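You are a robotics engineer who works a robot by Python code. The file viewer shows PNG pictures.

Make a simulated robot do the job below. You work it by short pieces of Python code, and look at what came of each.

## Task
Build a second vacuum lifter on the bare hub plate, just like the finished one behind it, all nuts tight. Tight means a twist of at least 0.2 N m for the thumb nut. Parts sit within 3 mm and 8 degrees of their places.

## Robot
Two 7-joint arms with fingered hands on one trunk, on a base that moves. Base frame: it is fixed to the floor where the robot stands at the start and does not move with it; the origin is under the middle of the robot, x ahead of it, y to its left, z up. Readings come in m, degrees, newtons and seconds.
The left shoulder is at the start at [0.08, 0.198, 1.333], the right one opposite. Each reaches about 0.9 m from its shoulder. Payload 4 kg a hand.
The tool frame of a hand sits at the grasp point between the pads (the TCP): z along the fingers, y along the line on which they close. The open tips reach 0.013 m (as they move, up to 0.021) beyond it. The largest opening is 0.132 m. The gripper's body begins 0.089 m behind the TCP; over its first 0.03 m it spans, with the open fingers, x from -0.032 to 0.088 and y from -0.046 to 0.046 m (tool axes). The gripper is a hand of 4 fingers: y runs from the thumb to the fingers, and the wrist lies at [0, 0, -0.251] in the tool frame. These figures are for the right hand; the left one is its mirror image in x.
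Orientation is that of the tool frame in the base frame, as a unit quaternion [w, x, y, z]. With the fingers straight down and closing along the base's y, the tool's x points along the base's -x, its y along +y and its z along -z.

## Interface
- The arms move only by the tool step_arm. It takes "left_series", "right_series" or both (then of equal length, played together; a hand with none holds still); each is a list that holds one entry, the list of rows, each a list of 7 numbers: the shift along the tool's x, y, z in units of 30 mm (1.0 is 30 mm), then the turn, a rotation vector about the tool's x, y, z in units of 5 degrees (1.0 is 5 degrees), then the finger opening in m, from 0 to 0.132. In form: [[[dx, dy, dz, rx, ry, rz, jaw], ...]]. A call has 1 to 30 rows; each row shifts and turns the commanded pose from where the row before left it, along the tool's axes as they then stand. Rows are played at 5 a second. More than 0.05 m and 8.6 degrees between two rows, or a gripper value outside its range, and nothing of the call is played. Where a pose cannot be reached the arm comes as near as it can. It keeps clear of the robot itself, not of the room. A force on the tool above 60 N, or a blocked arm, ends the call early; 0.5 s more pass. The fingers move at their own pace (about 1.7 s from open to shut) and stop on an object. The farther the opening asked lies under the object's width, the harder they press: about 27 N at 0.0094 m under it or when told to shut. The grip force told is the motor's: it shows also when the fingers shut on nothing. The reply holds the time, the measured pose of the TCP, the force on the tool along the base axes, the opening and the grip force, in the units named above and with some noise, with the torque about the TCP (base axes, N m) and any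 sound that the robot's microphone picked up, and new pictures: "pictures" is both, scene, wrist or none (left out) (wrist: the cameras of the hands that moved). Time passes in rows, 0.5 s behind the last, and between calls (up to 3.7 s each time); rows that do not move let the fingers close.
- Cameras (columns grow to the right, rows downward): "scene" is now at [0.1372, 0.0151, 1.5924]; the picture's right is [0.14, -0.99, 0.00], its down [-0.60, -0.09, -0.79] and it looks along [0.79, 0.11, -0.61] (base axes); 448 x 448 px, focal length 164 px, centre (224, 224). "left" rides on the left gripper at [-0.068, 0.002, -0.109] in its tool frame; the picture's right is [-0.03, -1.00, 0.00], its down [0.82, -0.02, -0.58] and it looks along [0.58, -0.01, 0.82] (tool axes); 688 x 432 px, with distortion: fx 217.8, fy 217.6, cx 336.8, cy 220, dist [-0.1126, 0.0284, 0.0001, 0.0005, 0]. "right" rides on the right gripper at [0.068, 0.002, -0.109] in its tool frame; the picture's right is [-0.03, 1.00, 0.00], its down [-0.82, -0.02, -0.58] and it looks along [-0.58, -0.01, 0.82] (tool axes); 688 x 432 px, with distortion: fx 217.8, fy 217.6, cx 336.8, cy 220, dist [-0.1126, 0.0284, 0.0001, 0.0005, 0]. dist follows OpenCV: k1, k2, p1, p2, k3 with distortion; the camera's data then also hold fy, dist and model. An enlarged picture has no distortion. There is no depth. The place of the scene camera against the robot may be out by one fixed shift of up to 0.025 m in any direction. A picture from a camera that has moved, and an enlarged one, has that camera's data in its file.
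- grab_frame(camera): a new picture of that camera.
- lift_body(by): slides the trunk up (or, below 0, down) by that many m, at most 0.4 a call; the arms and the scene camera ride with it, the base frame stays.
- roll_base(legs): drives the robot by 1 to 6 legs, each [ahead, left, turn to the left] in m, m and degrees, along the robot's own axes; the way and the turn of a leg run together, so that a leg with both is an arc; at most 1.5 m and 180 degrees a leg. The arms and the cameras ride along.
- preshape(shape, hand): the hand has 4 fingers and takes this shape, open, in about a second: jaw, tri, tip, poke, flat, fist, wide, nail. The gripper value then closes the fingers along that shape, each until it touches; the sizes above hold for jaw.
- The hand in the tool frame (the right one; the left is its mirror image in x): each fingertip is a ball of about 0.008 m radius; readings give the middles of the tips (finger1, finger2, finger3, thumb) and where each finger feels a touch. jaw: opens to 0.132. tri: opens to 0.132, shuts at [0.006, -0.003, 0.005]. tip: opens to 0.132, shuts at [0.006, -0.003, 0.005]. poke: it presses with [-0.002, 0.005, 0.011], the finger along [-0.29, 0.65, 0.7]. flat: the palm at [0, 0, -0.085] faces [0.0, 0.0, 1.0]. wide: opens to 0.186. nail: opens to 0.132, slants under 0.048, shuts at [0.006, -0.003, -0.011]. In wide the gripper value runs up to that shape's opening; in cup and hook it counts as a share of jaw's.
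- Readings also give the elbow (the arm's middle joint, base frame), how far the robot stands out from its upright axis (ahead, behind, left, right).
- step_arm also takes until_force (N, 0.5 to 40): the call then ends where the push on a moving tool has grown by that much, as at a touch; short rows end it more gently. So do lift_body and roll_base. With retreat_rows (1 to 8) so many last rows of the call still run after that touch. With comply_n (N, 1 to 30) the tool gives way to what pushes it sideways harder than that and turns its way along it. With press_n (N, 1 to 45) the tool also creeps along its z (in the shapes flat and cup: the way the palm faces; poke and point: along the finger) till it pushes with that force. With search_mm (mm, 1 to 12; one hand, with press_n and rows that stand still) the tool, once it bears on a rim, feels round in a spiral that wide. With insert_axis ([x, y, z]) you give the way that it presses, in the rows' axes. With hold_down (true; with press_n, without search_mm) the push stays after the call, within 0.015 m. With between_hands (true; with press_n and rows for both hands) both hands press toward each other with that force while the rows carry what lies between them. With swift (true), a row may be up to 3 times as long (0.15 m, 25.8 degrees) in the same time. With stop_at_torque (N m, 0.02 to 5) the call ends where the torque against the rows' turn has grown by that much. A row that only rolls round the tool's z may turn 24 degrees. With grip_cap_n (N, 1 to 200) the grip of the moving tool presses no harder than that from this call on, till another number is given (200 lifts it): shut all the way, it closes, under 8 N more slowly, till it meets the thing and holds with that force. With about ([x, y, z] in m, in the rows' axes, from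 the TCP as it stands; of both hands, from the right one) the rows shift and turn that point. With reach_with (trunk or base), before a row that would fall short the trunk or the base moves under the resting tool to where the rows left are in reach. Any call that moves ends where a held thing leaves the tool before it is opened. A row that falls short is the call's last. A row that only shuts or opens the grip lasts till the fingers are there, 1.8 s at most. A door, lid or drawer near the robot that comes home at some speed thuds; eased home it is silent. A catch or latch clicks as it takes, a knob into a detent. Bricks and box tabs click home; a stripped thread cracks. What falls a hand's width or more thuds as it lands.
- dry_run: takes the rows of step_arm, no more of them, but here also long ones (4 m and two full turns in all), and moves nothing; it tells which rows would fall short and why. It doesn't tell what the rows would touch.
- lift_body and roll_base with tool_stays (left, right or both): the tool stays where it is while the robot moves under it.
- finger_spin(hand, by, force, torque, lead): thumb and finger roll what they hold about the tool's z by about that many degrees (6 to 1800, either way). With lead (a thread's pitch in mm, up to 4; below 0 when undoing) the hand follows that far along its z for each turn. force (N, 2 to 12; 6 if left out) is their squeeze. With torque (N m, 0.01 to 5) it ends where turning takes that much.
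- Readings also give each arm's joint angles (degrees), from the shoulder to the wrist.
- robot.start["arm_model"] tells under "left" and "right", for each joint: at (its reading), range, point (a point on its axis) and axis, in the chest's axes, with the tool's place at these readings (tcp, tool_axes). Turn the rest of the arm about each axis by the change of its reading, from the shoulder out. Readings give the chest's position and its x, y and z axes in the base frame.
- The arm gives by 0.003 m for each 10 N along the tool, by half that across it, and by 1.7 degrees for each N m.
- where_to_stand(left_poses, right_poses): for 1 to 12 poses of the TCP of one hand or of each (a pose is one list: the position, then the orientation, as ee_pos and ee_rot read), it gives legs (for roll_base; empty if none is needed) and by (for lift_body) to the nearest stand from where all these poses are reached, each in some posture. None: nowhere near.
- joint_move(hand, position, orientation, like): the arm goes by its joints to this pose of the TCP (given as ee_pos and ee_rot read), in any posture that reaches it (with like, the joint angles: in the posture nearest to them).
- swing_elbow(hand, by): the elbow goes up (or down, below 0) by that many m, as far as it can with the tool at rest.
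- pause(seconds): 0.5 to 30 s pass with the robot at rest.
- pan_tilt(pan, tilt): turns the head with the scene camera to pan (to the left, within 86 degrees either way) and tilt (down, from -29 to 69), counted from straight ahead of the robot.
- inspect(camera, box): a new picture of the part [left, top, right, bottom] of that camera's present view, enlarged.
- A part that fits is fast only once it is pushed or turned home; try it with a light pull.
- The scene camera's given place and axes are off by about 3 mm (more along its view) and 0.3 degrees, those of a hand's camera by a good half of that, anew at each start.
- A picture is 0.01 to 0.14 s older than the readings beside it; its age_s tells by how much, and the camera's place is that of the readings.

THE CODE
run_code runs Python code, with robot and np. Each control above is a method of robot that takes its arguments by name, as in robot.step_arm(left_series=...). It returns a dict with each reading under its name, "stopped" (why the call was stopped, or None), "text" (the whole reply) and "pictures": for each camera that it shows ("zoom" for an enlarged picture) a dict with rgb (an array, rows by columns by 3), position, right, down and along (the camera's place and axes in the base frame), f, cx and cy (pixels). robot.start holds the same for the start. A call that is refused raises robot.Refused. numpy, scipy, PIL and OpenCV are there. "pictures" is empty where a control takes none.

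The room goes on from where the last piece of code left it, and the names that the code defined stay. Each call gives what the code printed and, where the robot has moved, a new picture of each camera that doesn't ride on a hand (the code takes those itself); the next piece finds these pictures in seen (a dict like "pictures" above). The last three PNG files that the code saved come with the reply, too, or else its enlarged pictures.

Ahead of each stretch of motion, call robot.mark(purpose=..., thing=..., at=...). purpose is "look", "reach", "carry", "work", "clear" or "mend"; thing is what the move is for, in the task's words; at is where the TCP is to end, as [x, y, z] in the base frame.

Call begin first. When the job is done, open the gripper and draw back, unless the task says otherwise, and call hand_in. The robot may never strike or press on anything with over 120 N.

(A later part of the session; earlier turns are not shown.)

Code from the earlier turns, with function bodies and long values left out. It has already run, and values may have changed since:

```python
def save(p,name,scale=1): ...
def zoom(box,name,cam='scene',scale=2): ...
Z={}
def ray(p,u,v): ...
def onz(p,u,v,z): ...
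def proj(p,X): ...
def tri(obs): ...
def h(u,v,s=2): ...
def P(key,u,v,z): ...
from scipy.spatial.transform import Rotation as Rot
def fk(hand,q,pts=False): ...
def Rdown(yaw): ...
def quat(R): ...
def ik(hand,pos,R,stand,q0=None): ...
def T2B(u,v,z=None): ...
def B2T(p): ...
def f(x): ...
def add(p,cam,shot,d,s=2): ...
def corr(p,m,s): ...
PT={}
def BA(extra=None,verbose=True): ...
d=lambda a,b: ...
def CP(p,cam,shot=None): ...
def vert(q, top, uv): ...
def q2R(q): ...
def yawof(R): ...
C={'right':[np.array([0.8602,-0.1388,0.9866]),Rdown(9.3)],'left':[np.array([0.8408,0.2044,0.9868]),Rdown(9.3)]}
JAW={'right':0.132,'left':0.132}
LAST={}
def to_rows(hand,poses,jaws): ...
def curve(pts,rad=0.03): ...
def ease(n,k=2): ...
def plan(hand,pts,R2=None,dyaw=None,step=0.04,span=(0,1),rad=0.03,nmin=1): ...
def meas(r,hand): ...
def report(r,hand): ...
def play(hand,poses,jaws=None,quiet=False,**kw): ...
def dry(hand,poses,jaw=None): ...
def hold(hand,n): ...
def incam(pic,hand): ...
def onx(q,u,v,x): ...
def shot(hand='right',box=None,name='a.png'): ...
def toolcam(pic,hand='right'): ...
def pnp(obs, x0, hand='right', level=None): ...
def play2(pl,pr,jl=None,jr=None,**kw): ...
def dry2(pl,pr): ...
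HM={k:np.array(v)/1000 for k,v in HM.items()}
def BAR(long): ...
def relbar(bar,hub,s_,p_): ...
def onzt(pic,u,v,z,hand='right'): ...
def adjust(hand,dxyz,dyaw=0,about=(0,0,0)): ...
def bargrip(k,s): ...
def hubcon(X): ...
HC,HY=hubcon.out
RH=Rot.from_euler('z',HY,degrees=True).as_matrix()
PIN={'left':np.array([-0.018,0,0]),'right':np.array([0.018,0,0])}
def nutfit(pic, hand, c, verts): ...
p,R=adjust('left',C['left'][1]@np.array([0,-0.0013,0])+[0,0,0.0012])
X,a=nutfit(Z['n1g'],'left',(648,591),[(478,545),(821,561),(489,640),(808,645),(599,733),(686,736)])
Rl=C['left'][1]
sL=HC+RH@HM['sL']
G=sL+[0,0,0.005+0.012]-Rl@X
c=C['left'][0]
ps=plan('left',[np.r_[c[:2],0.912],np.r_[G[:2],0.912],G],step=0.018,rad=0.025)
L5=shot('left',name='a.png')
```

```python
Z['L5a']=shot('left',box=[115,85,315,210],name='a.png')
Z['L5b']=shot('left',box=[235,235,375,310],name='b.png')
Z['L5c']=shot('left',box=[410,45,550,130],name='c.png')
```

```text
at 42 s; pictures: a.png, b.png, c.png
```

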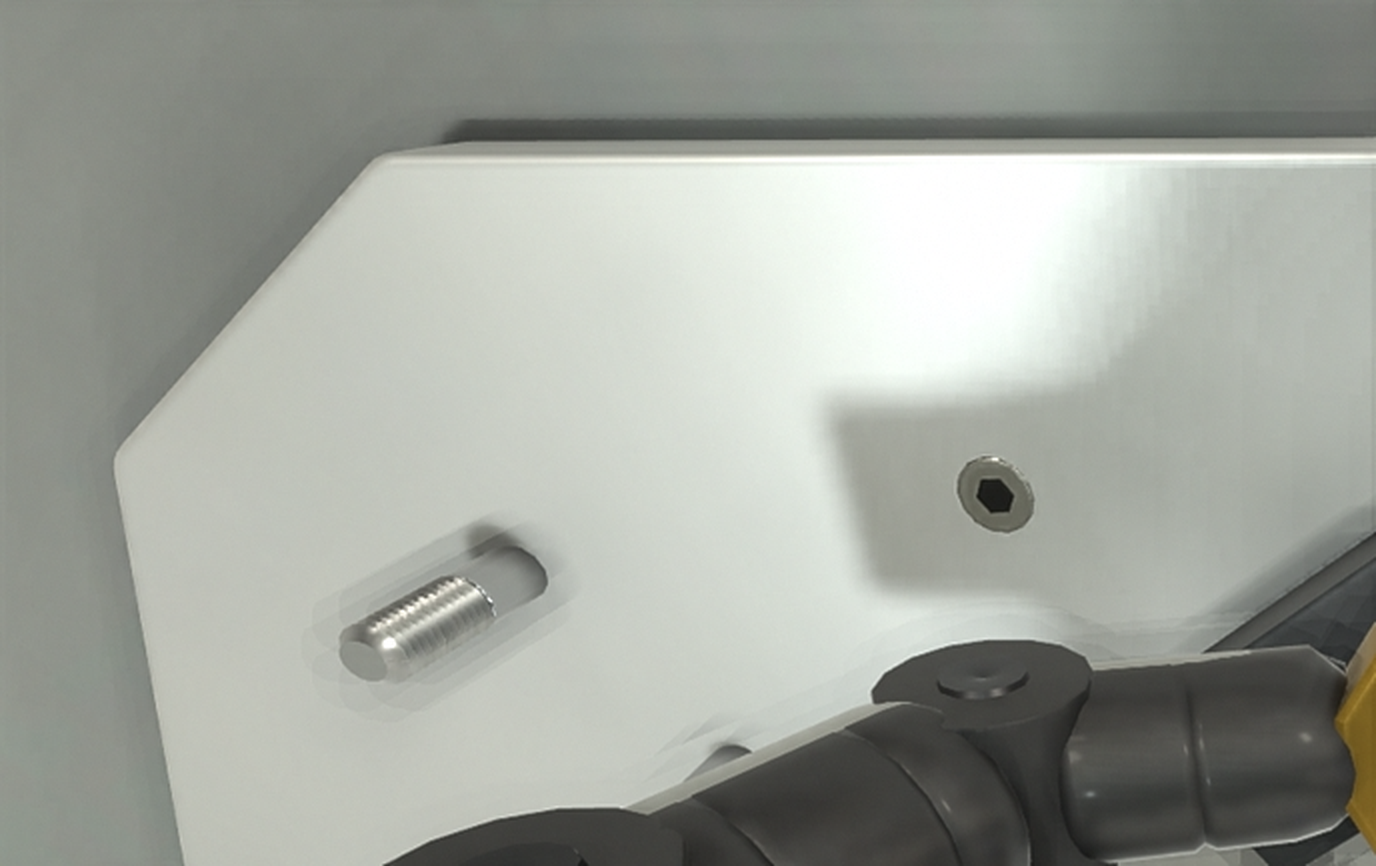

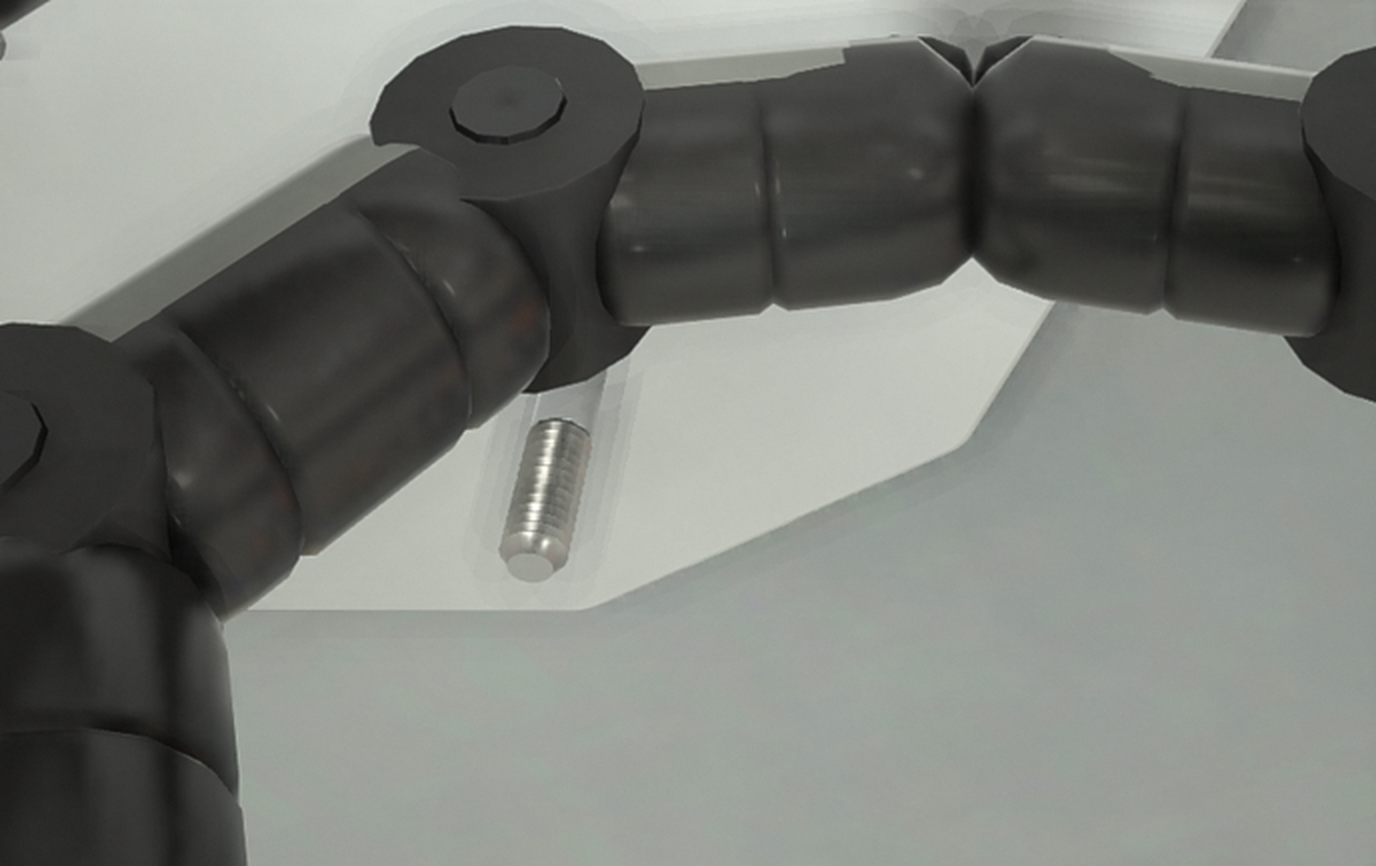

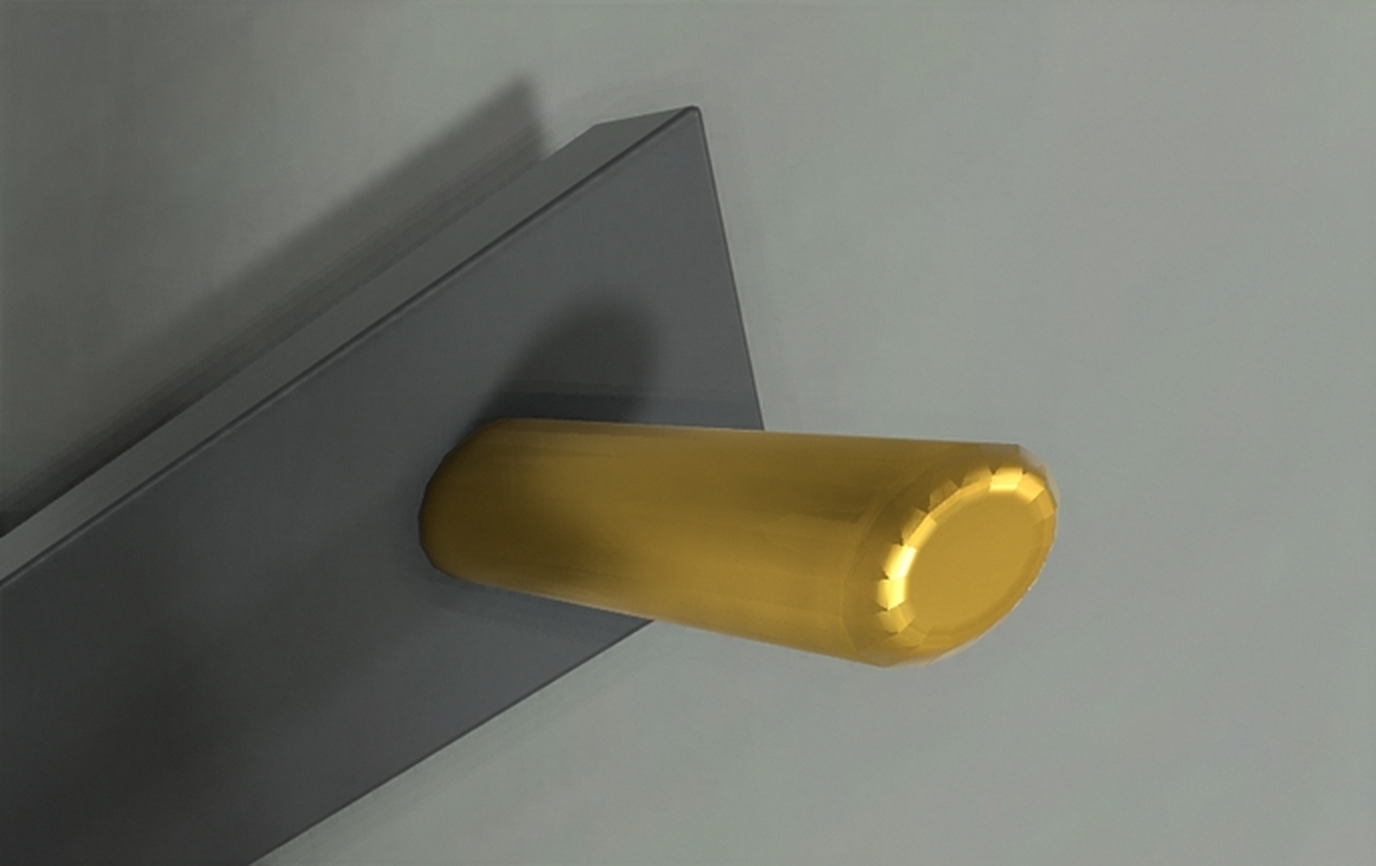

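```python
HM['tL']=RH.T@(PT['tL']-HC)
ho=[(Z['L5a'],HM['sF'],362,660),(Z['L5a'],HM['scrF'],995.5,495),(Z['L5'],HM['scrF'],111,299),(Z['L5'],HM['cL'],123,767),(Z['L5b'],HM['sB'],529,567),(Z['L5b'],HM['kBL'],964,447),(Z['L5b'],HM['kBR'],587,609),(Z['L5a'],HM['kFR'],114,460),(Z['L5a'],HM['kFL'],381,153),(Z['L5c'],HM['tL'],979,566)]
X,a=nutfit(Z['L5'],'left',(650,590),[(479,545),(823,560),(491,639),(809,644),(600,731),(688,734)])
for sel in (ho,ho[:5]+ho[-1:],ho[:5]):
    hub=pnp(sel,[0.03,0.07,0.022,-145],'left',level=0.003)
    S=hub[0]+hub[1]@HM['sL']; print('stud',S*1000,'minus nut bottom',(S-X-[0,0,0.012])*1000, 'hub z in tool',hub[1][:,2])
```

```text
nut top [-19.07   0.19 -16.94] corner angle from tool x -14.2
pnp [30.77 69.89 24.22] yaw,tilt [-145.05    0.5    -0.23] rms 1.71
stud [-17.8296   0.416    1.4187] minus nut bottom [1.2429 0.2279 6.3635] hub z in tool [ 0.004   0.0088 -1.    ]
pnp [30.65 69.97 23.48] yaw,tilt [-145.18    0.05   -0.04] rms 0.58
stud [-17.8704   0.2084   1.384 ] minus nut bottom [1.202  0.0203 6.3288] hub z in tool [ 0.0008  0.0008 -1.    ]
pnp [30.79 70.14 23.68] yaw,tilt [-145.25   -0.04   -0.03] rms 0.48
stud [-17.6401   0.2814   1.698 ] minus nut bottom [1.4323 0.0933 6.6428] hub z in tool [ 0.0006 -0.0007 -1.    ]
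at 42 s; pictures: none, as the robot has not moved
```

```python
c,R=C['left']; p=c+R@np.array([0.00125,0.00005,0])
ps=[(p+[0,0,-z],R) for z in (0.001,0.0025,0.004,0.0055,0.007,0.008,0.009,0.010,0.011,0.012)]
r=play('left',ps,until_force=3)
Z['L6']=shot('left',box=[240,110,440,235],name='a.png'); Z['L6a']=shot('left',box=[105,85,305,210],name='b.png')
```

```text
t=44.7 left pos [0.7594 0.0581 0.8865] d(mm) [-0.9  0.8  1.2] yaw 158.55 drot [-0.32  0.18 -0.15] F [-2.9, 1.6, -0.3] T [0.03, -0.02, 0.03] open 0.0093 grip 8.9 stopped stopped in row 10 (left hand): the force on the tool changed by as much as was asked; the commanded pose now lies on the row's line, as far along as the tool got
    left_fingertips: [[-0.0173, 0.0173, -0.0115], [0.0181, 0.0066, -0.012], [0.0177, -0.0067, -0.0124], [-0.0186, -0.0174, -0.0111]]
    left_touch: [[-0.0193, 0.0118, -0.0107], -, -, [-0.0177, -0.0116, -0.0111]]
    left_joint angles: [-26.8, -28.7, 26.4, 112.6, 124.5, 142.6, 30.2]
    left joints allow a turn about the tool's z of: [220.0, -150.0]
    chest position: [0.4771, -0.0741, 1.3835]
    stopped in row 10 (left hand): the force on the tool changed by as much as was asked; the commanded pose now lies on the row's line, as far along as the tool got
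at 45 s; pictures: scene, a.png, b.png
```

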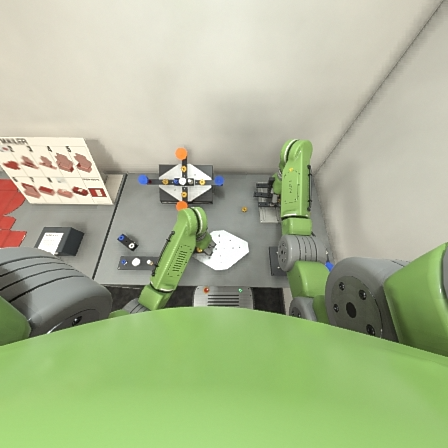

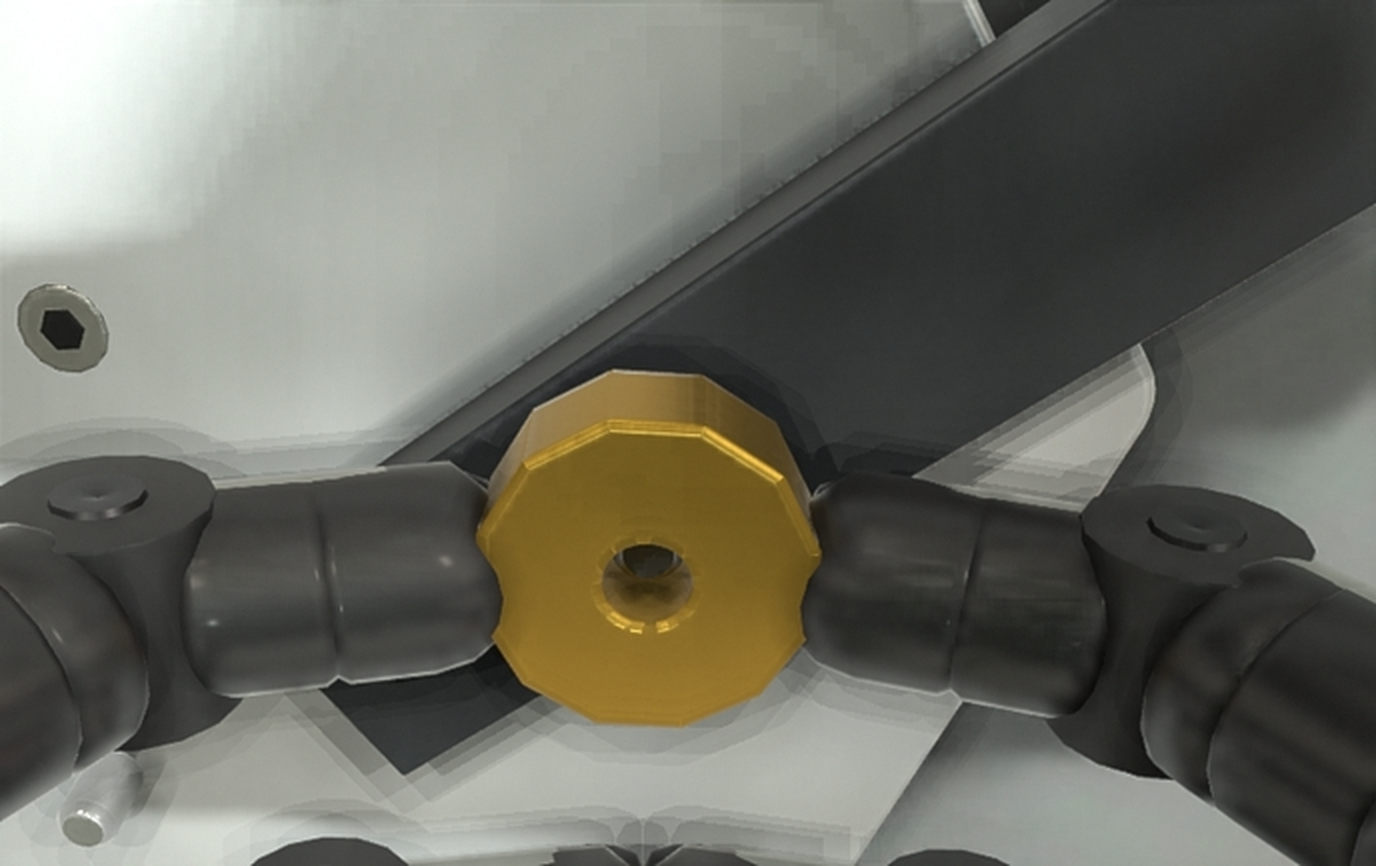

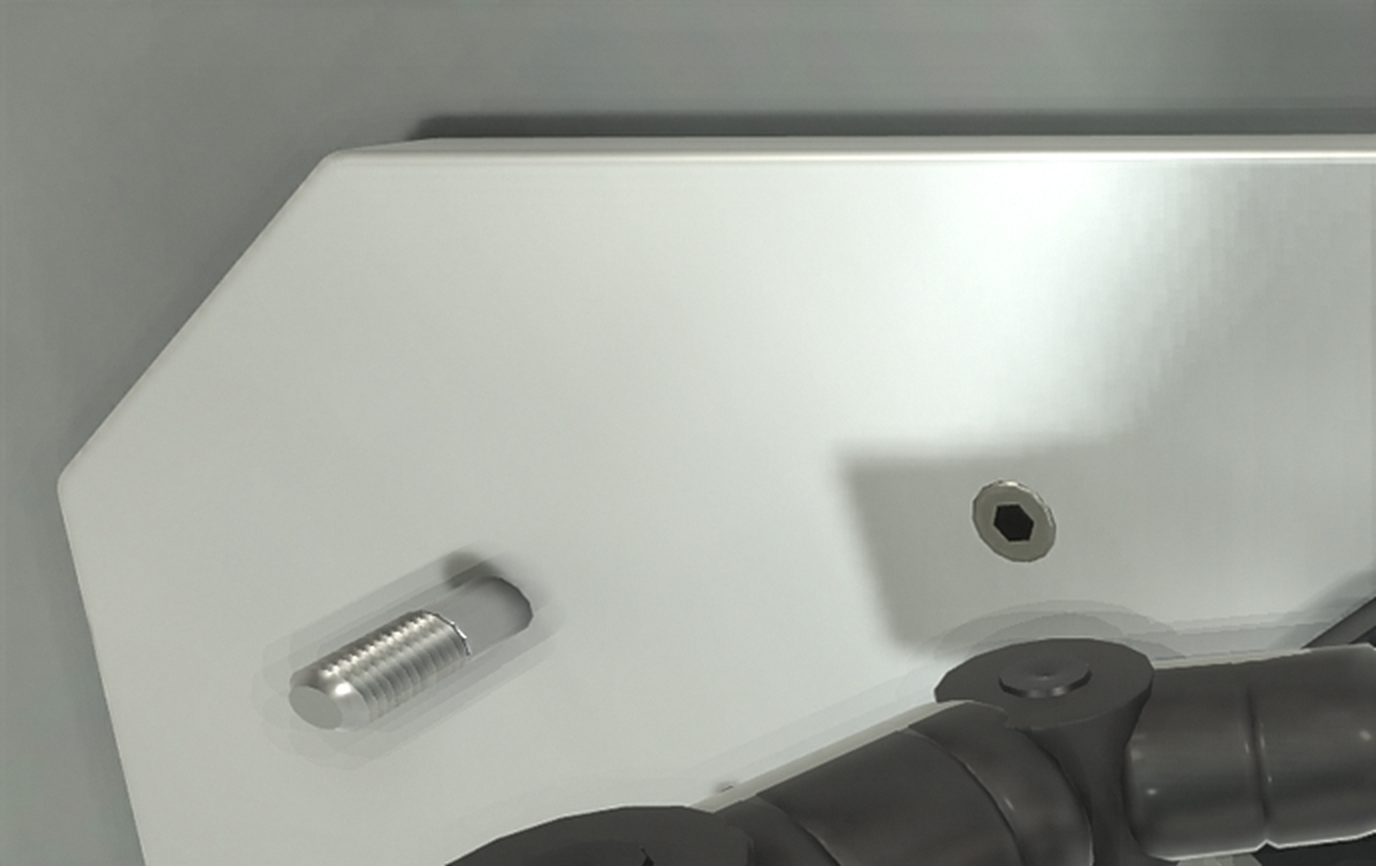

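```python
C['left'][0][2]=0.8857
c,R=C['left']; p=c+R@np.array([-0.0008,0,0])
ps=[(p,R),(p,R)]+[(p+[0,0,-z],R) for z in (0.0008,0.0016,0.0024,0.0032,0.004,0.0048)]
r=play('left',ps,until_force=4)
Z['L6']=shot('left',box=[240,110,440,235],name='a.png')
```

```text
t=46.4 left pos [0.7582 0.0582 0.8856] d(mm) [-1.3  0.7  4.7] yaw 158.55 drot [-0.32  0.18 -0.15] F [-1.9, 0.3, 0.7] T [0.03, 0.01, -0.02] open 0.0095 grip 9.2 stopped stopped in row 6 (left hand): the force on the tool changed by as much as was asked; the commanded pose now lies on the row's line, as far along as the tool got
    left_fingertips: [[-0.019, 0.0184, -0.0113], [0.0181, 0.0066, -0.012], [0.0177, -0.0067, -0.0124], [-0.018, -0.0173, -0.0107]]
    left_touch: [[-0.019, 0.0112, -0.0107], -, -, [-0.0178, -0.012, -0.0103]]
    left_joint angles: [-26.7, -28.8, 26.2, 112.7, 124.6, 142.4, 30.3]
    left joints allow a turn about the tool's z of: [220.0, -150.0]
    chest position: [0.4775, -0.0742, 1.3835]
    stopped in row 6 (left hand): the force on the tool changed by as much as was asked; the commanded pose now lies on the row's line, as far along as the tool got
at 46 s; pictures: scene, a.png
```

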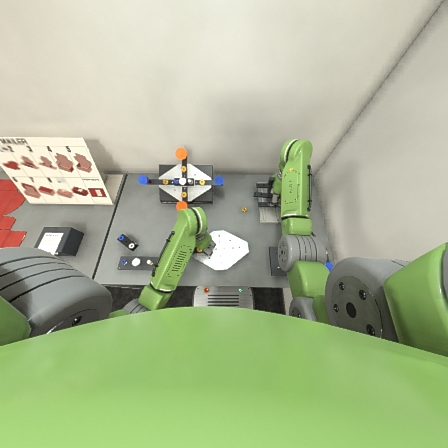

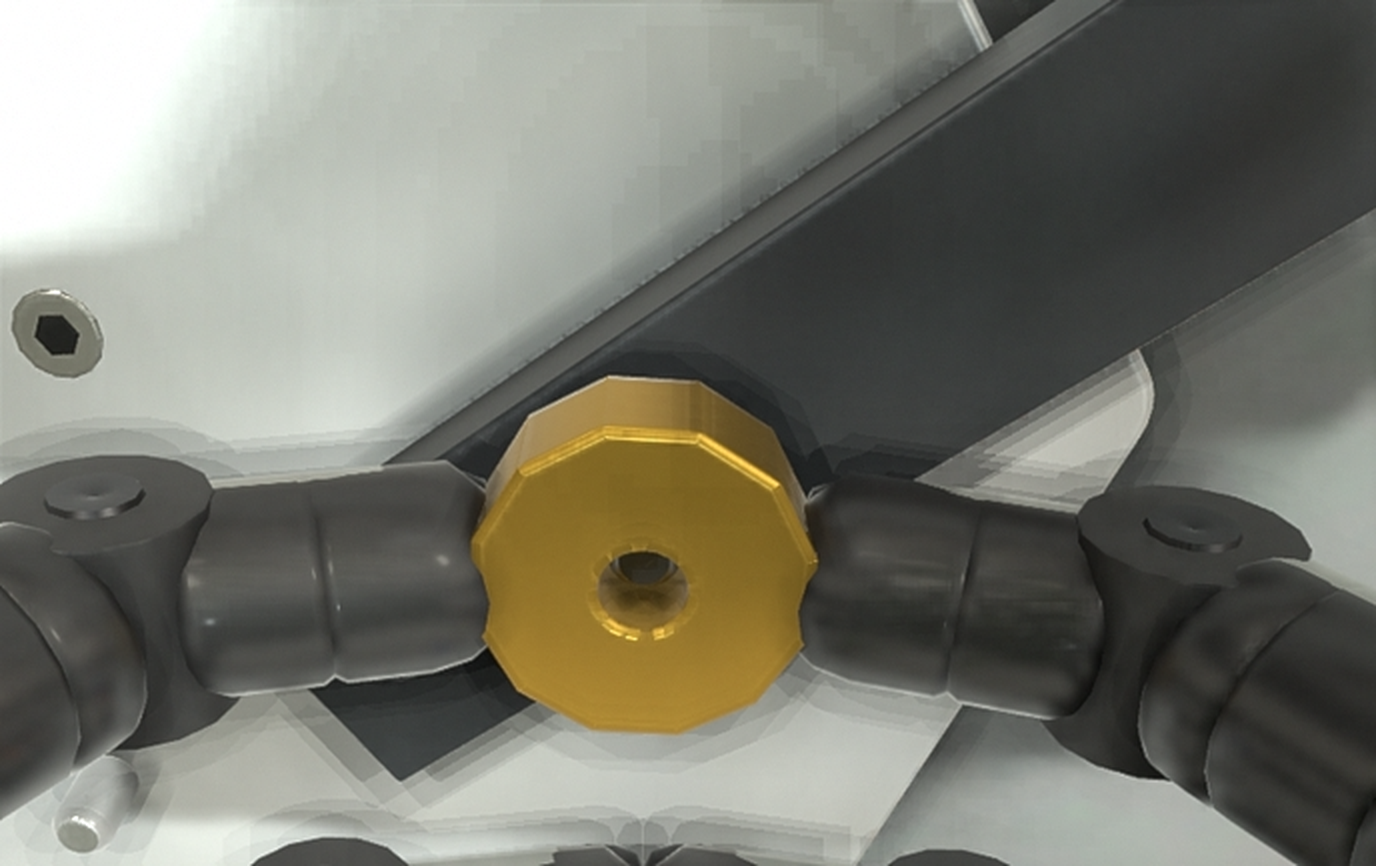

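```python
robot.mark(purpose='work',thing='thumb nut',at=[0.759,0.058,0.880])
C['left'][0][2]=0.8853
r=robot.finger_spin(hand='left',by=100,force=6,torque=0.25,lead=1.0); LAST['r']=r; report(r,'left')
Z['L6']=shot('left',box=[240,110,440,235],name='a.png')
```

```text
t=59.0 left pos [0.7551 0.0602 0.8832] d(mm) [-4.4  2.7 -2.1] yaw 67.00 drot [ -0.4   -0.05 -91.7 ] F [-1.0, -0.1, -0.4] T [-0.04, -0.02, 0.01] open 0.0002 grip 6.2 stopped the grip shut on nothing
    left_mean force: [-2.8, 0.71, -0.55]
    left_fingertips: [[-0.0179, 0.0072, -0.0107], [0.0184, 0.0079, -0.01], [0.0182, -0.003, -0.0108], [-0.0185, -0.0049, -0.0117]]
    left_joint angles: [-26.8, -37.4, 39.3, 104.6, 129.5, 135.8, -56.3]
    chest position: [0.4774, -0.0741, 1.3835]
    fingers rolled: 62.0
    strokes: 2
    stopped: the grip shut on nothing
at 59 s; pictures: scene, a.png
```

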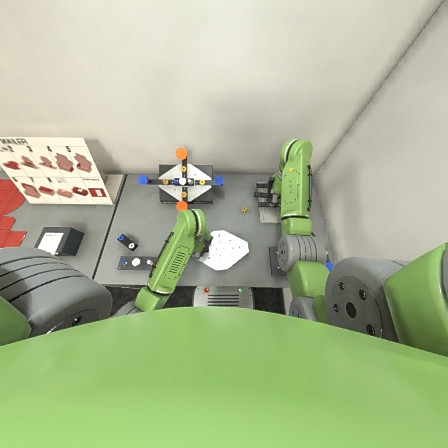

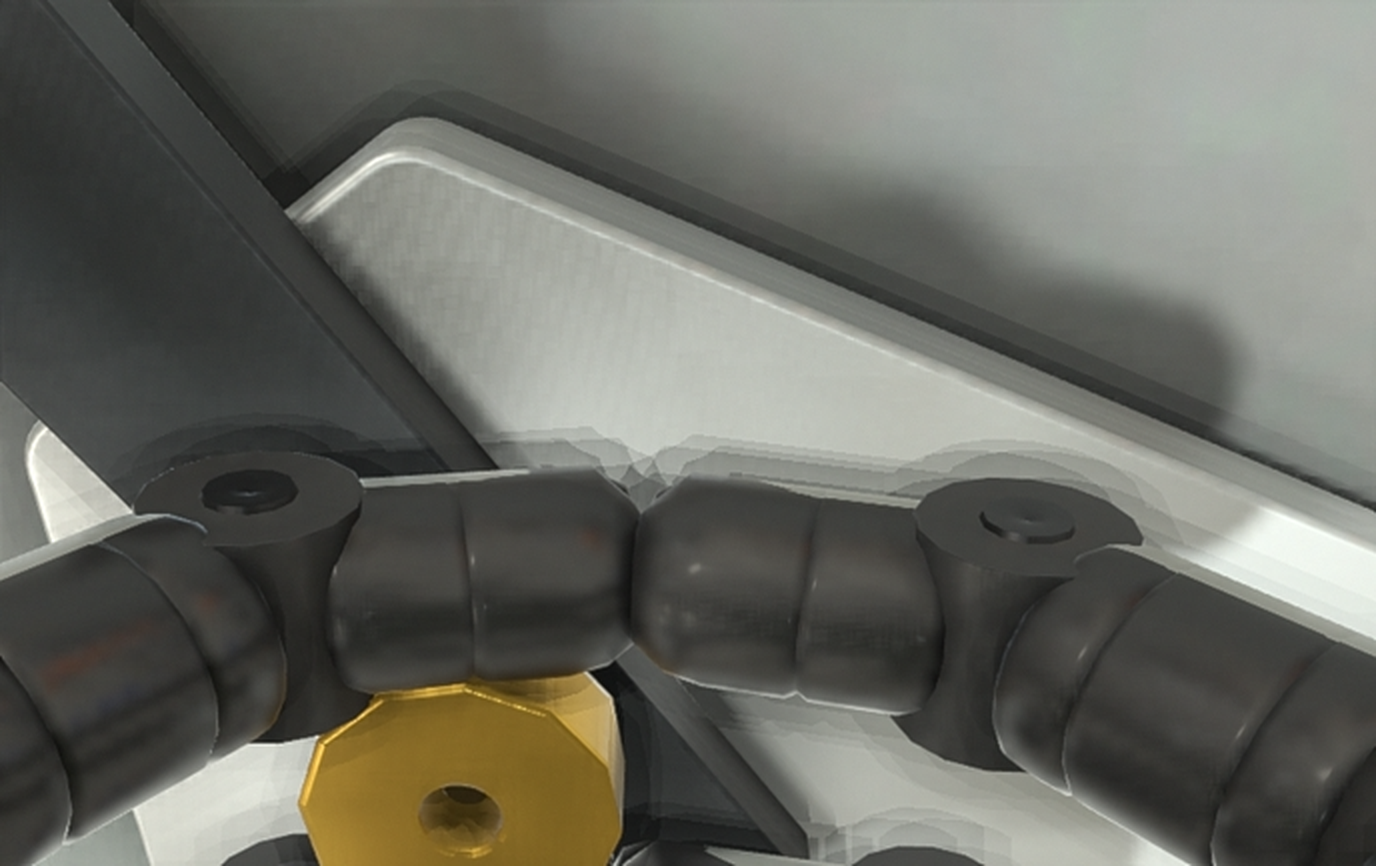

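```python
L7=shot('left',name='a.png'); Z['L7']=shot('left',box=[220,160,420,285],name='b.png')
print(LAST['r']['text'])
```

```text
t: 59.0
left_ee_pos: [0.7551, 0.0602, 0.8832]
left_ee_rot: [-0.003, -0.552, 0.834, -0.001]
left_ft_force: [-1.0, -0.1, -0.4]
left_mean force: [-2.8, 0.71, -0.55]
left_ft_torque: [-0.04, -0.02, 0.01]
left_opening: 0.0002
left_grasp_force: 6.2
left_shape: nail
left_fingertips: [[-0.0179, 0.0072, -0.0107], [0.0184, 0.0079, -0.01], [0.0182, -0.003, -0.0108], [-0.0185, -0.0049, -0.0117]]
left_joint angles: [-26.8, -37.4, 39.3, 104.6, 129.5, 135.8, -56.3]
left_elbow: [0.4682, 0.1521, 1.0813]
right_ee_pos: [1.0126, -0.2225, 0.9453]
right_ee_rot: [0.0, 0.759, -0.651, -0.001]
right_ft_force: [1.5, -0.1, -0.5]
right_mean force: [0.08, -0.02, 0.1]
right_ft_torque: [-0.02, -0.02, 0.01]
right_opening: 0.0322
right_grasp_force: 0.0
right_shape: jaw
right_fingertips: [[0.018, 0.0247, 0.0062], [-0.0172, 0.0253, 0.0048], [-0.0175, -0.0243, 0.0049], [0.0176, -0.0254, 0.005]]
right_joint angles: [4.8, -12.3, 66.5, 51.6, 130.3, 134.2, -54.0]
right_elbow: [0.7066, -0.2467, 1.152]
trunk travel left (down, up): [-0.793, 0.047]
robot x, y, heading: [0.4744, -0.0753, 9.4]
stands out: [0.568, 0.275, 0.32, 0.327]
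chest position: [0.4774, -0.0741, 1.3835]
chest axes: [[0.987, 0.1609, -0.0011], [-0.1609, 0.987, 0.0], [0.0011, 0.0001, 1.0]]
head pan, tilt: [0.0, 66.0]
fingers rolled: 62.0
strokes: 2
stopped: the grip shut on nothing
at 59 s; pictures: a.png, b.png
```

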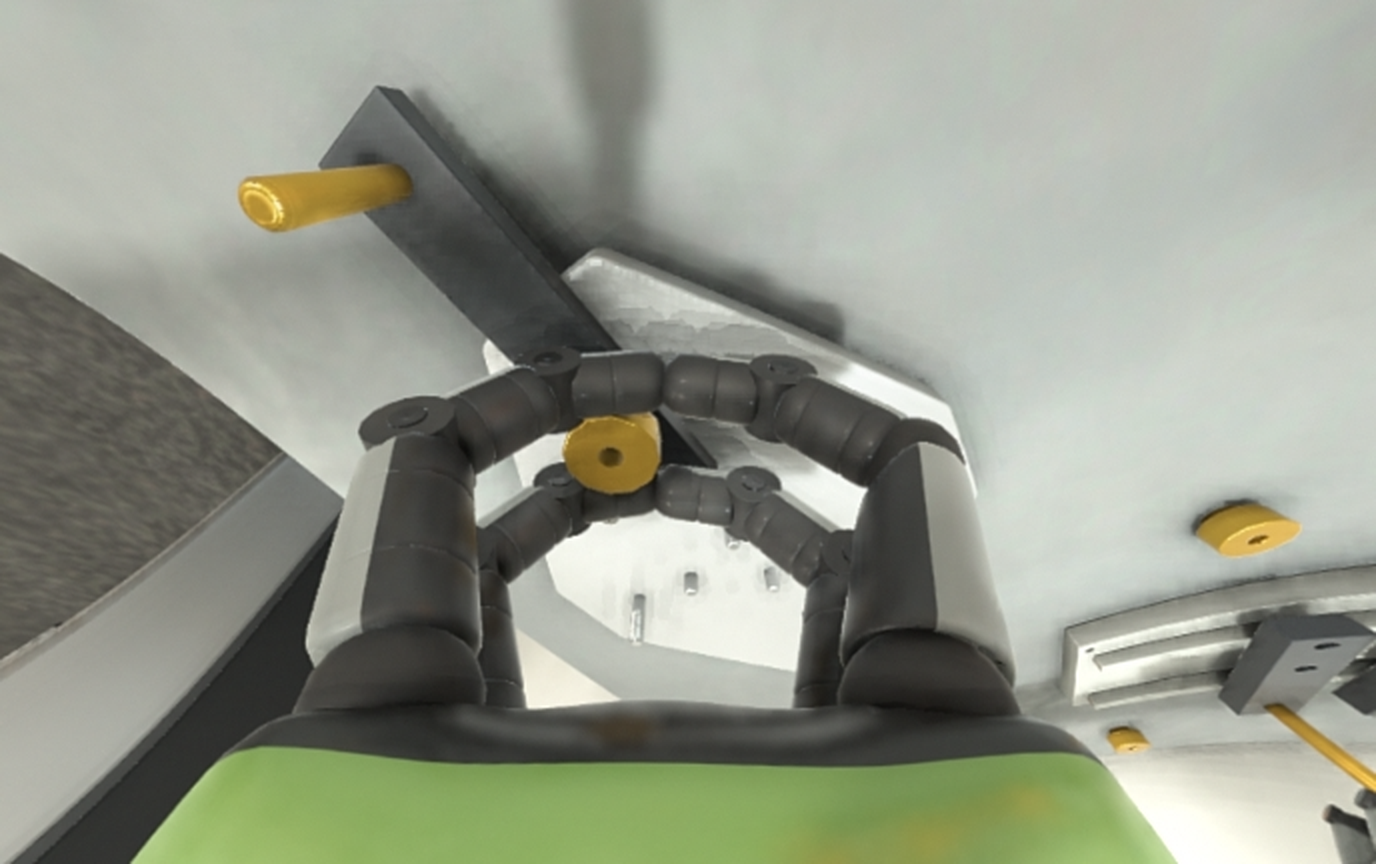

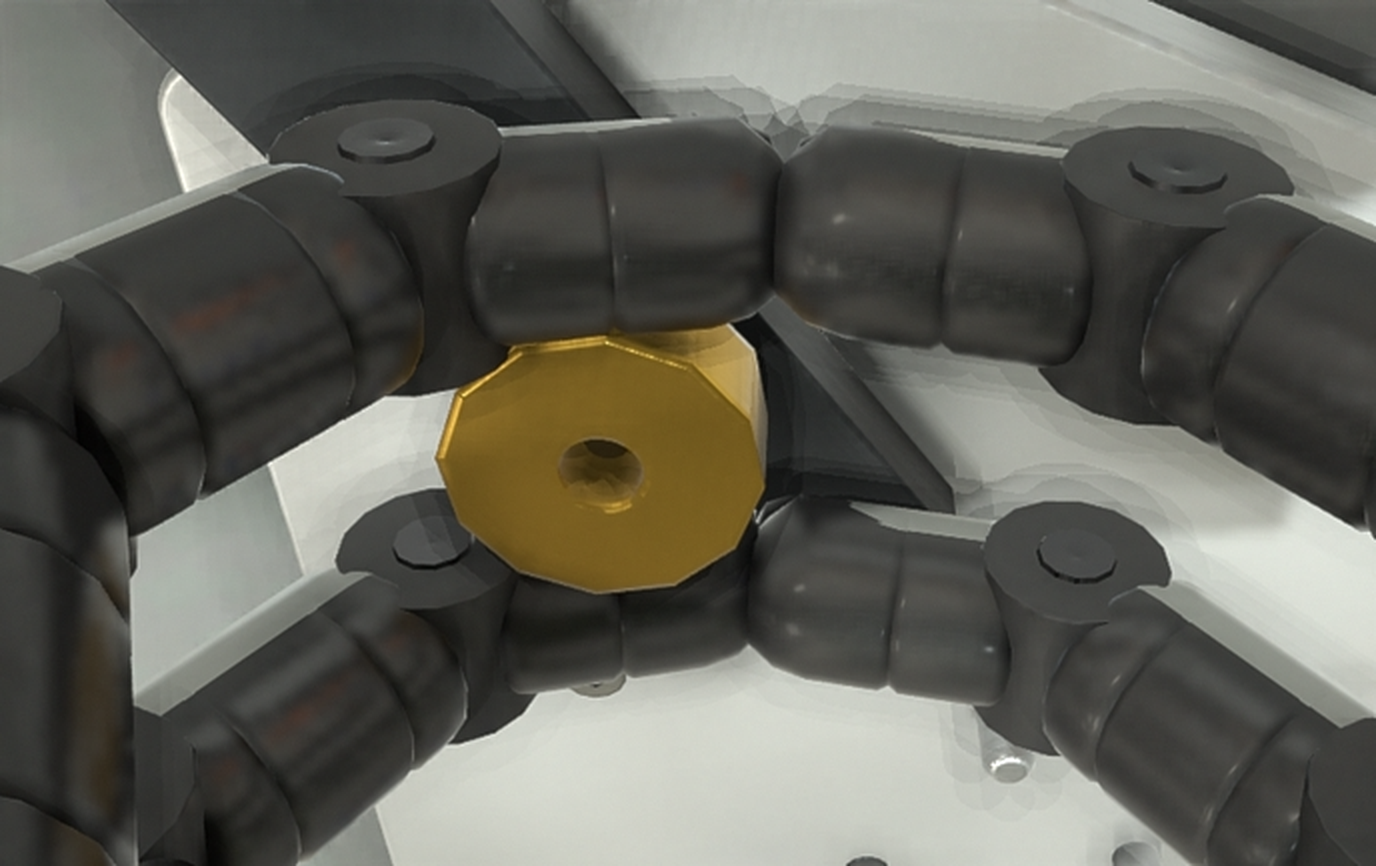

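```python
X,a=nutfit(Z['L7'],'left',(600,470),[(438,458),(765,485),(456,393),(750,419),(607,593),(460,523),(740,545)])
hub=pnp([(L7,HM['tL'],259,207),(Z['L7'],HM['cL'],1008,770),(L7,HM['pF'],692,592),(L7,HM['sF'],637,641),(L7,HM['cR'],772,587)],[0.07,-0.04,0.01,-53],'left',level=0.002)
print('stud',(hub[0]+hub[1]@HM['sL'])*1000)
C['left']=[np.array([0.7551,0.0602,0.8835]),Rdown(67.0)]
q=toolcam(L5,'left')
print('DIP',onx(q,*h(505,361),-0.029),'PIP',onx(q,*h(361,430),-0.031),'PIP outer',onx(q,*h(312,447),-0.031))
NP=np.array([-0.0185,0.0002,0]); c,R=C['left']; AX=c+R@np.r_[X[:2],0]; print(AX)
test=[(AX-Rdown(y)@NP,Rdown(y)) for y in list(np.arange(67,179,14))+list(np.arange(178,27,-15))]
dry('left',test,0.032)
```

```text
nut top [  0.36  14.9  -19.32] corner angle from tool x 3.8
pnp [ 68.69 -35.05   8.46] yaw,tilt [-53.16   0.    -0.05] rms 0.83
stud [  0.6851  15.9135 -13.5953]
DIP [-0.029   0.0356 -0.0248] PIP [-0.031   0.0493 -0.0549] PIP outer [-0.031   0.0545 -0.0597]
[0.7412 0.0657 0.8835]
every row is in reach
at 59 s; pictures: scene
```

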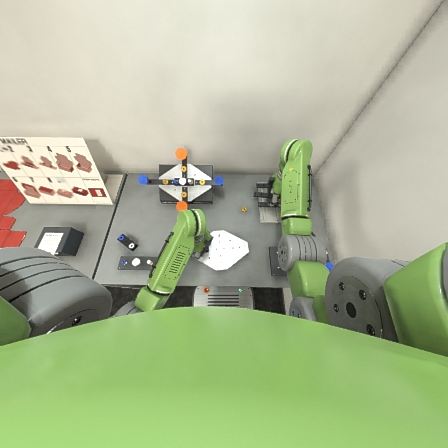

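```python
c,R=C['left']; AX=c+R@np.array([0.0005,0.0152,0])+[0,0,0.002]
robot.mark(purpose='mend',thing='thumb nut',at=[float(x) for x in AX-Rdown(168.2)@NP])
ps=[(c+(AX-c)*t,R) for t in (0.25,0.6,1.0)]
for t in ease(14): Rr=Rdown(67+101.2*t); ps.append((AX-Rr@(NP*min(1,t*1.5)),Rr))
r=play('left',ps,0.034)
Z['L8']=shot('left',box=[240,110,440,235],name='a.png')
```

```text
t=62.8 left pos [0.7593 0.0617 0.8862] d(mm) [ 0.2 -0.4  0.7] yaw 168.07 drot [-0.32  0.26 -0.13] F [-0.3, -0.3, -0.1] T [-0.03, -0.04, 0.03] open 0.0345 grip 0.1 stopped None
    left_fingertips: [[-0.0187, 0.0255, -0.0109], [0.0179, 0.0253, -0.0107], [0.0183, -0.0247, -0.0108], [-0.0185, -0.0246, -0.0112]]
    left_joint angles: [-26.1, -28.3, 24.9, 113.6, 124.2, 142.9, 39.0]
    left joints allow a turn about the tool's z of: [220.0, -140.0]
    chest position: [0.4788, -0.074, 1.3831]
at 63 s; pictures: scene, a.png
```

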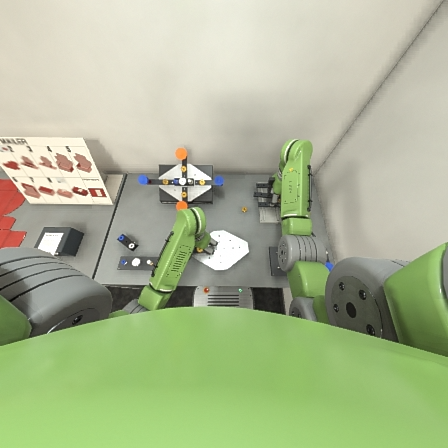

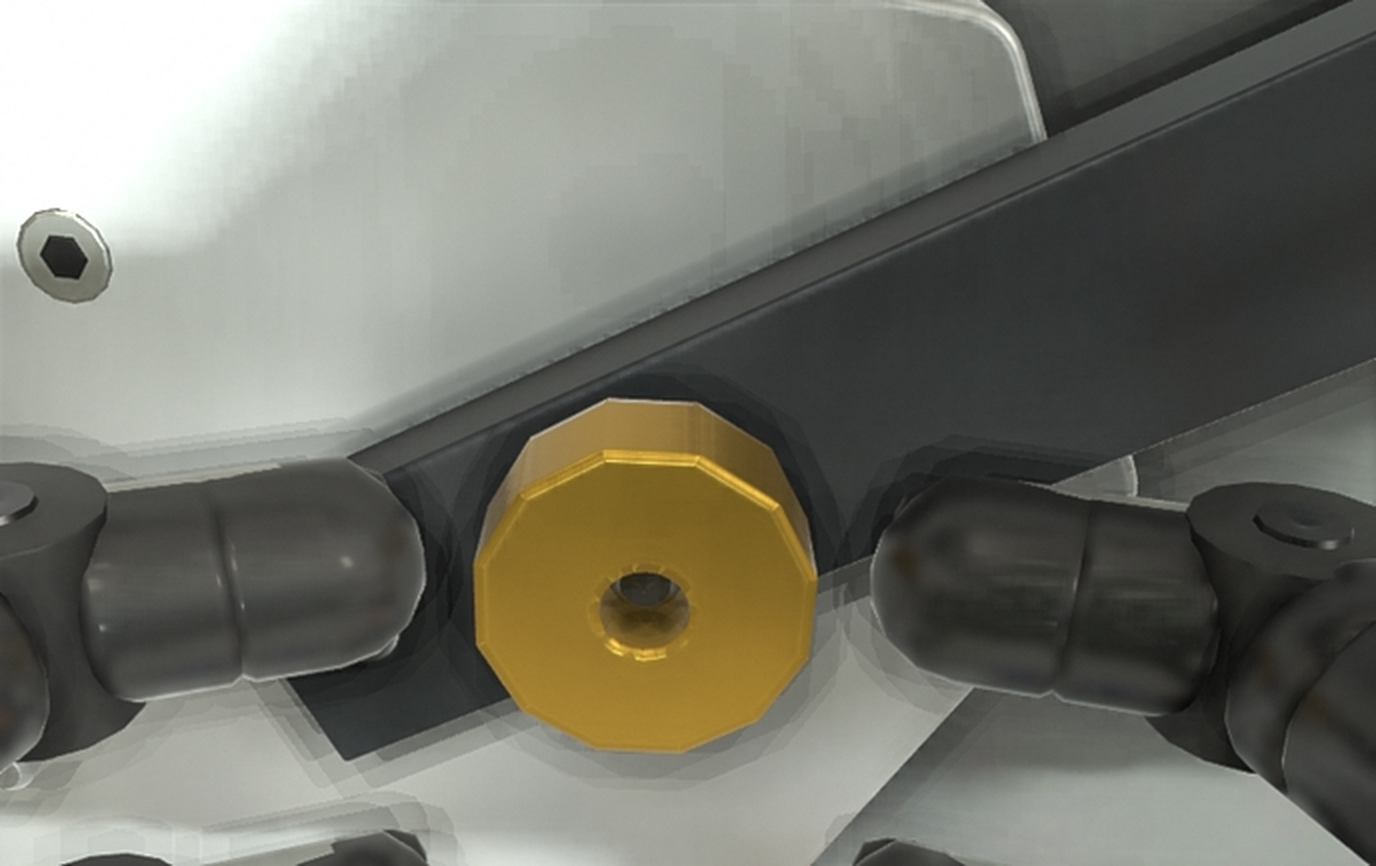

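```python
robot.mark(purpose='work',thing='thumb nut',at=[0.742,0.065,0.880])
def raw(hand,rows,about=None,quiet=False,**kw):
    rows=[[float(x) for x in rw] for rw in rows]
    if about is not None: kw['about']=[float(x) for x in about]
    r=robot.step_arm(**{hand+'_series':[rows]},**kw); LAST['r']=r
    p,R=C[hand]; a=np.zeros(3) if about is None else np.array(about,float)
    n=len(rows)
    if r['stopped'] and 'in row' in r['stopped']: n=int(r['stopped'].split('in row ')[1].split()[0].strip(':,'))
    for rw in rows[:n]:
        A=p+R@a+R@np.array(rw[:3])*0.03; R=R@Rot.from_rotvec(np.radians(np.array(rw[3:6])*5)).as_matrix(); p=A-R@a; JAW[hand]=rw[6]
    C[hand]=[p,R]
    if not quiet: report(r,hand)
    return r
def turnrows(deg,jaw,n=None):
    for n in ([n] if n else range(1,30)):
        w=np.diff(np.r_[0,ease(n,1)])*deg
        if np.abs(w).max()<=23.9: break
    return [[0,0,0,0,0,x/5,jaw] for x in w]
def mv(dx=0,dy=0,dz=0,jaw=0): return [[dx/30,dy/30,dz/30,0,0,0,jaw]]
rows=mv(0.9,0.3,0,0.034)+mv(jaw=0.020)+mv(dz=0.4,jaw=0.020)+turnrows(140,0.020)
r=raw('left',rows,about=PIN['left'],grip_cap_n=12,stop_at_torque=0.2)
Z['L8']=shot('left',box=[240,110,440,235],name='a.png')
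```

```text
Traceback (most recent call last):
  File "code53", line 22, in <module>
    r=raw('left',rows,about=PIN['left'],grip_cap_n=12,stop_at_torque=0.2)
  File "code53", line 6, in raw
    r=robot.step_arm(**{hand+'_series':[rows]},**kw); LAST['r']=r
Refused: row 4 steps farther than a row can; nothing moved
at 63 s; pictures: scene
```

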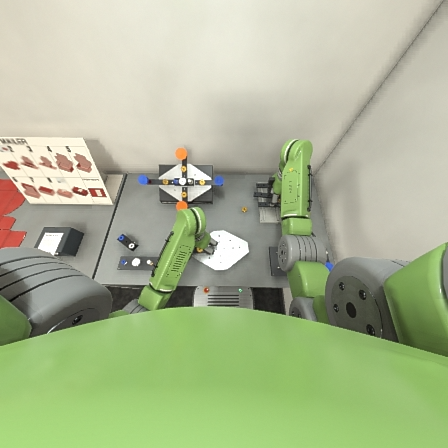

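```python
rows=mv(0.9,0.3,0,0.034)+mv(jaw=0.020)+mv(dz=0.4,jaw=0.020)+turnrows(140,0.020,10)
r=raw('left',rows,about=PIN['left'],grip_cap_n=12,stop_at_torque=0.2,swift=True)
Z['L8']=shot('left',box=[240,110,440,235],name='a.png')
```

```text
t=66.3 left pos [0.7322 0.0508 0.8854] d(mm) [ 5.8 -6.   0.3] yaw 56.05 drot [-0.22  0.42 27.85] F [-0.1, 0.6, -0.6] T [0.0, -0.01, 0.02] open 0.0203 grip 0.0 stopped stopped in row 13 (left hand): the held thing left the tool; the commanded pose is now the measured one
    left_fingertips: [[-0.018, 0.0191, -0.0112], [0.0181, 0.0173, -0.0107], [0.0183, -0.0185, -0.0114], [-0.0178, -0.0192, -0.0106]]
    left_touch: [[-0.0188, 0.0119, -0.0107], -, -, [-0.0176, -0.0123, -0.0105]]
    left_joint angles: [-30.9, -41.5, 40.0, 107.4, 130.3, 134.6, -62.3]
    left joints allow a turn about the tool's z of: [120.0, -240.0]
    chest position: [0.4792, -0.0737, 1.3831]
    stopped in row 13 (left hand): the held thing left the tool; the commanded pose is now the measured one
at 66 s; pictures: scene, a.png
```

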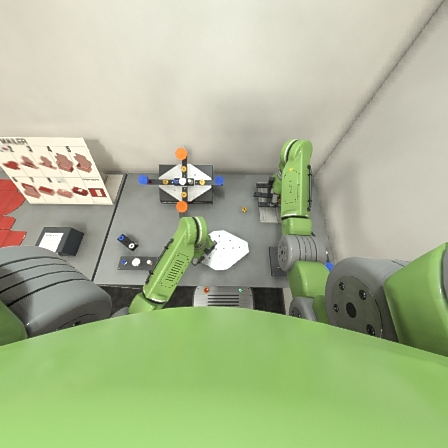

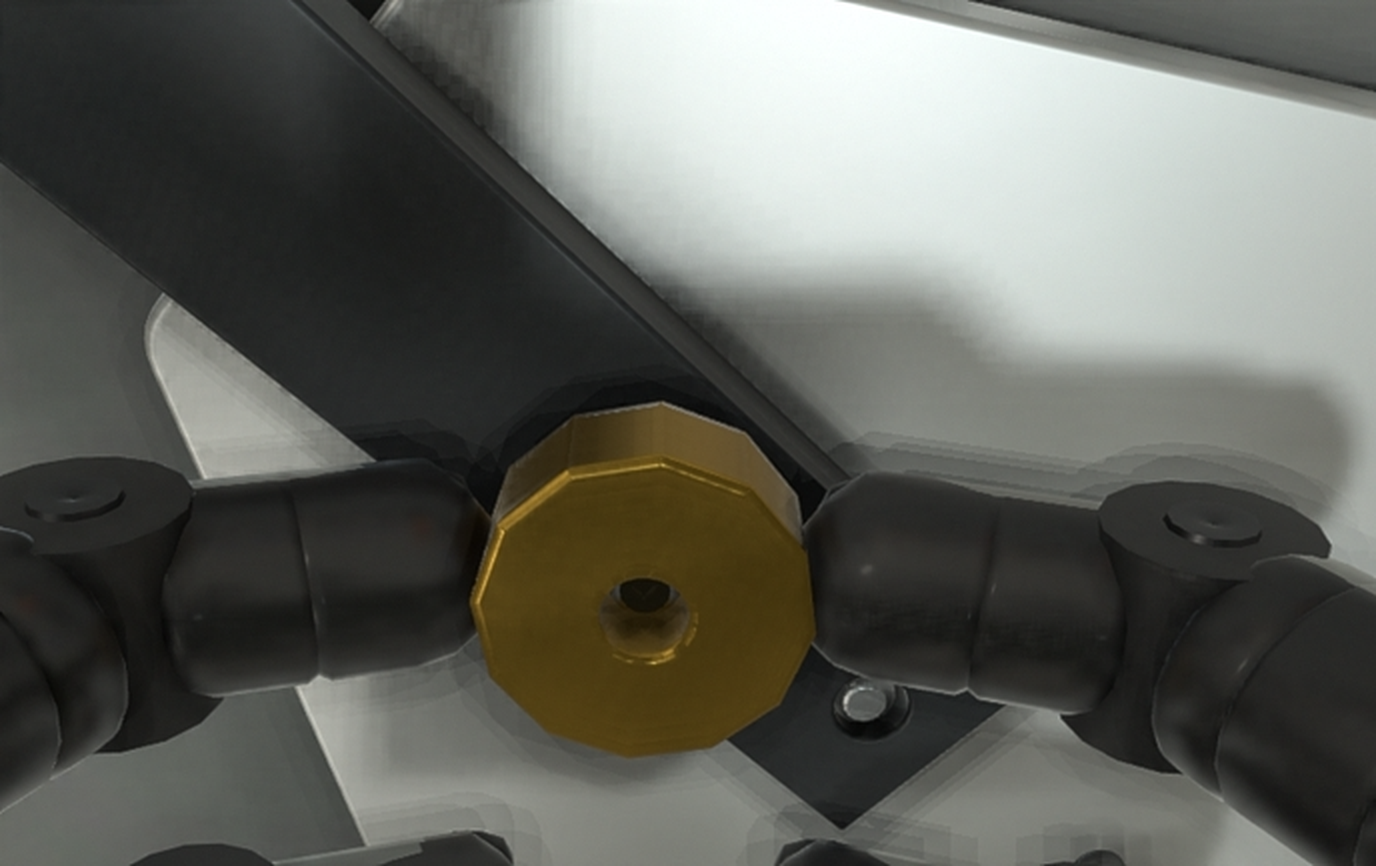

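```python
X,a=nutfit(Z['L8'],'left',(645,620),[(472,598),(815,636),(484,684),(797,705),(628,757),(711,747),(549,735)])
C['left']=[np.array([0.7322,0.0508,0.8854]),Rdown(56.05)]
back=((15-a)%30); back+=30*np.floor((181-56.05-back)/30); print(back)
fw=56.05+back-28
rows=mv(0.7,0.3,0,0.031)+turnrows(-back,0.031)+mv(jaw=0.031)+mv(jaw=0.011)+mv(dz=0.4,jaw=0.011)+turnrows(fw,0.011,9)
r=raw('left',rows,about=PIN['left'],grip_cap_n=12,stop_at_torque=0.2,swift=True)
Z['L8']=shot('left',box=[240,110,440,235],name='a.png')
```

```text
nut top [-17.33   0.5  -18.33] corner angle from tool x 4.3
100.67122935982877
t=71.5 left pos [0.7253 0.0565 0.8849] d(mm) [-0.4 -0.4 -0.1] yaw 27.77 drot [-0.19  0.31 -0.23] F [-2.4, 2.9, 0.4] T [-0.05, -0.03, 0.08] open 0.0129 grip 6.8 stopped None
    left_fingertips: [[-0.0175, 0.016, -0.0106], [0.0179, 0.0095, -0.0141], [0.0181, -0.0059, -0.014], [-0.0186, -0.018, -0.0111]]
    left_touch: [[-0.0181, 0.0119, -0.0112], -, -, [-0.0189, -0.0117, -0.0101]]
    left_joint angles: [-30.1, -45.4, 43.9, 106.0, 131.9, 132.1, -89.7]
    left joints allow a turn about the tool's z of: [90.0, -270.0]
    chest position: [0.4785, -0.0725, 1.3825]
at 71 s; pictures: scene, a.png
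```

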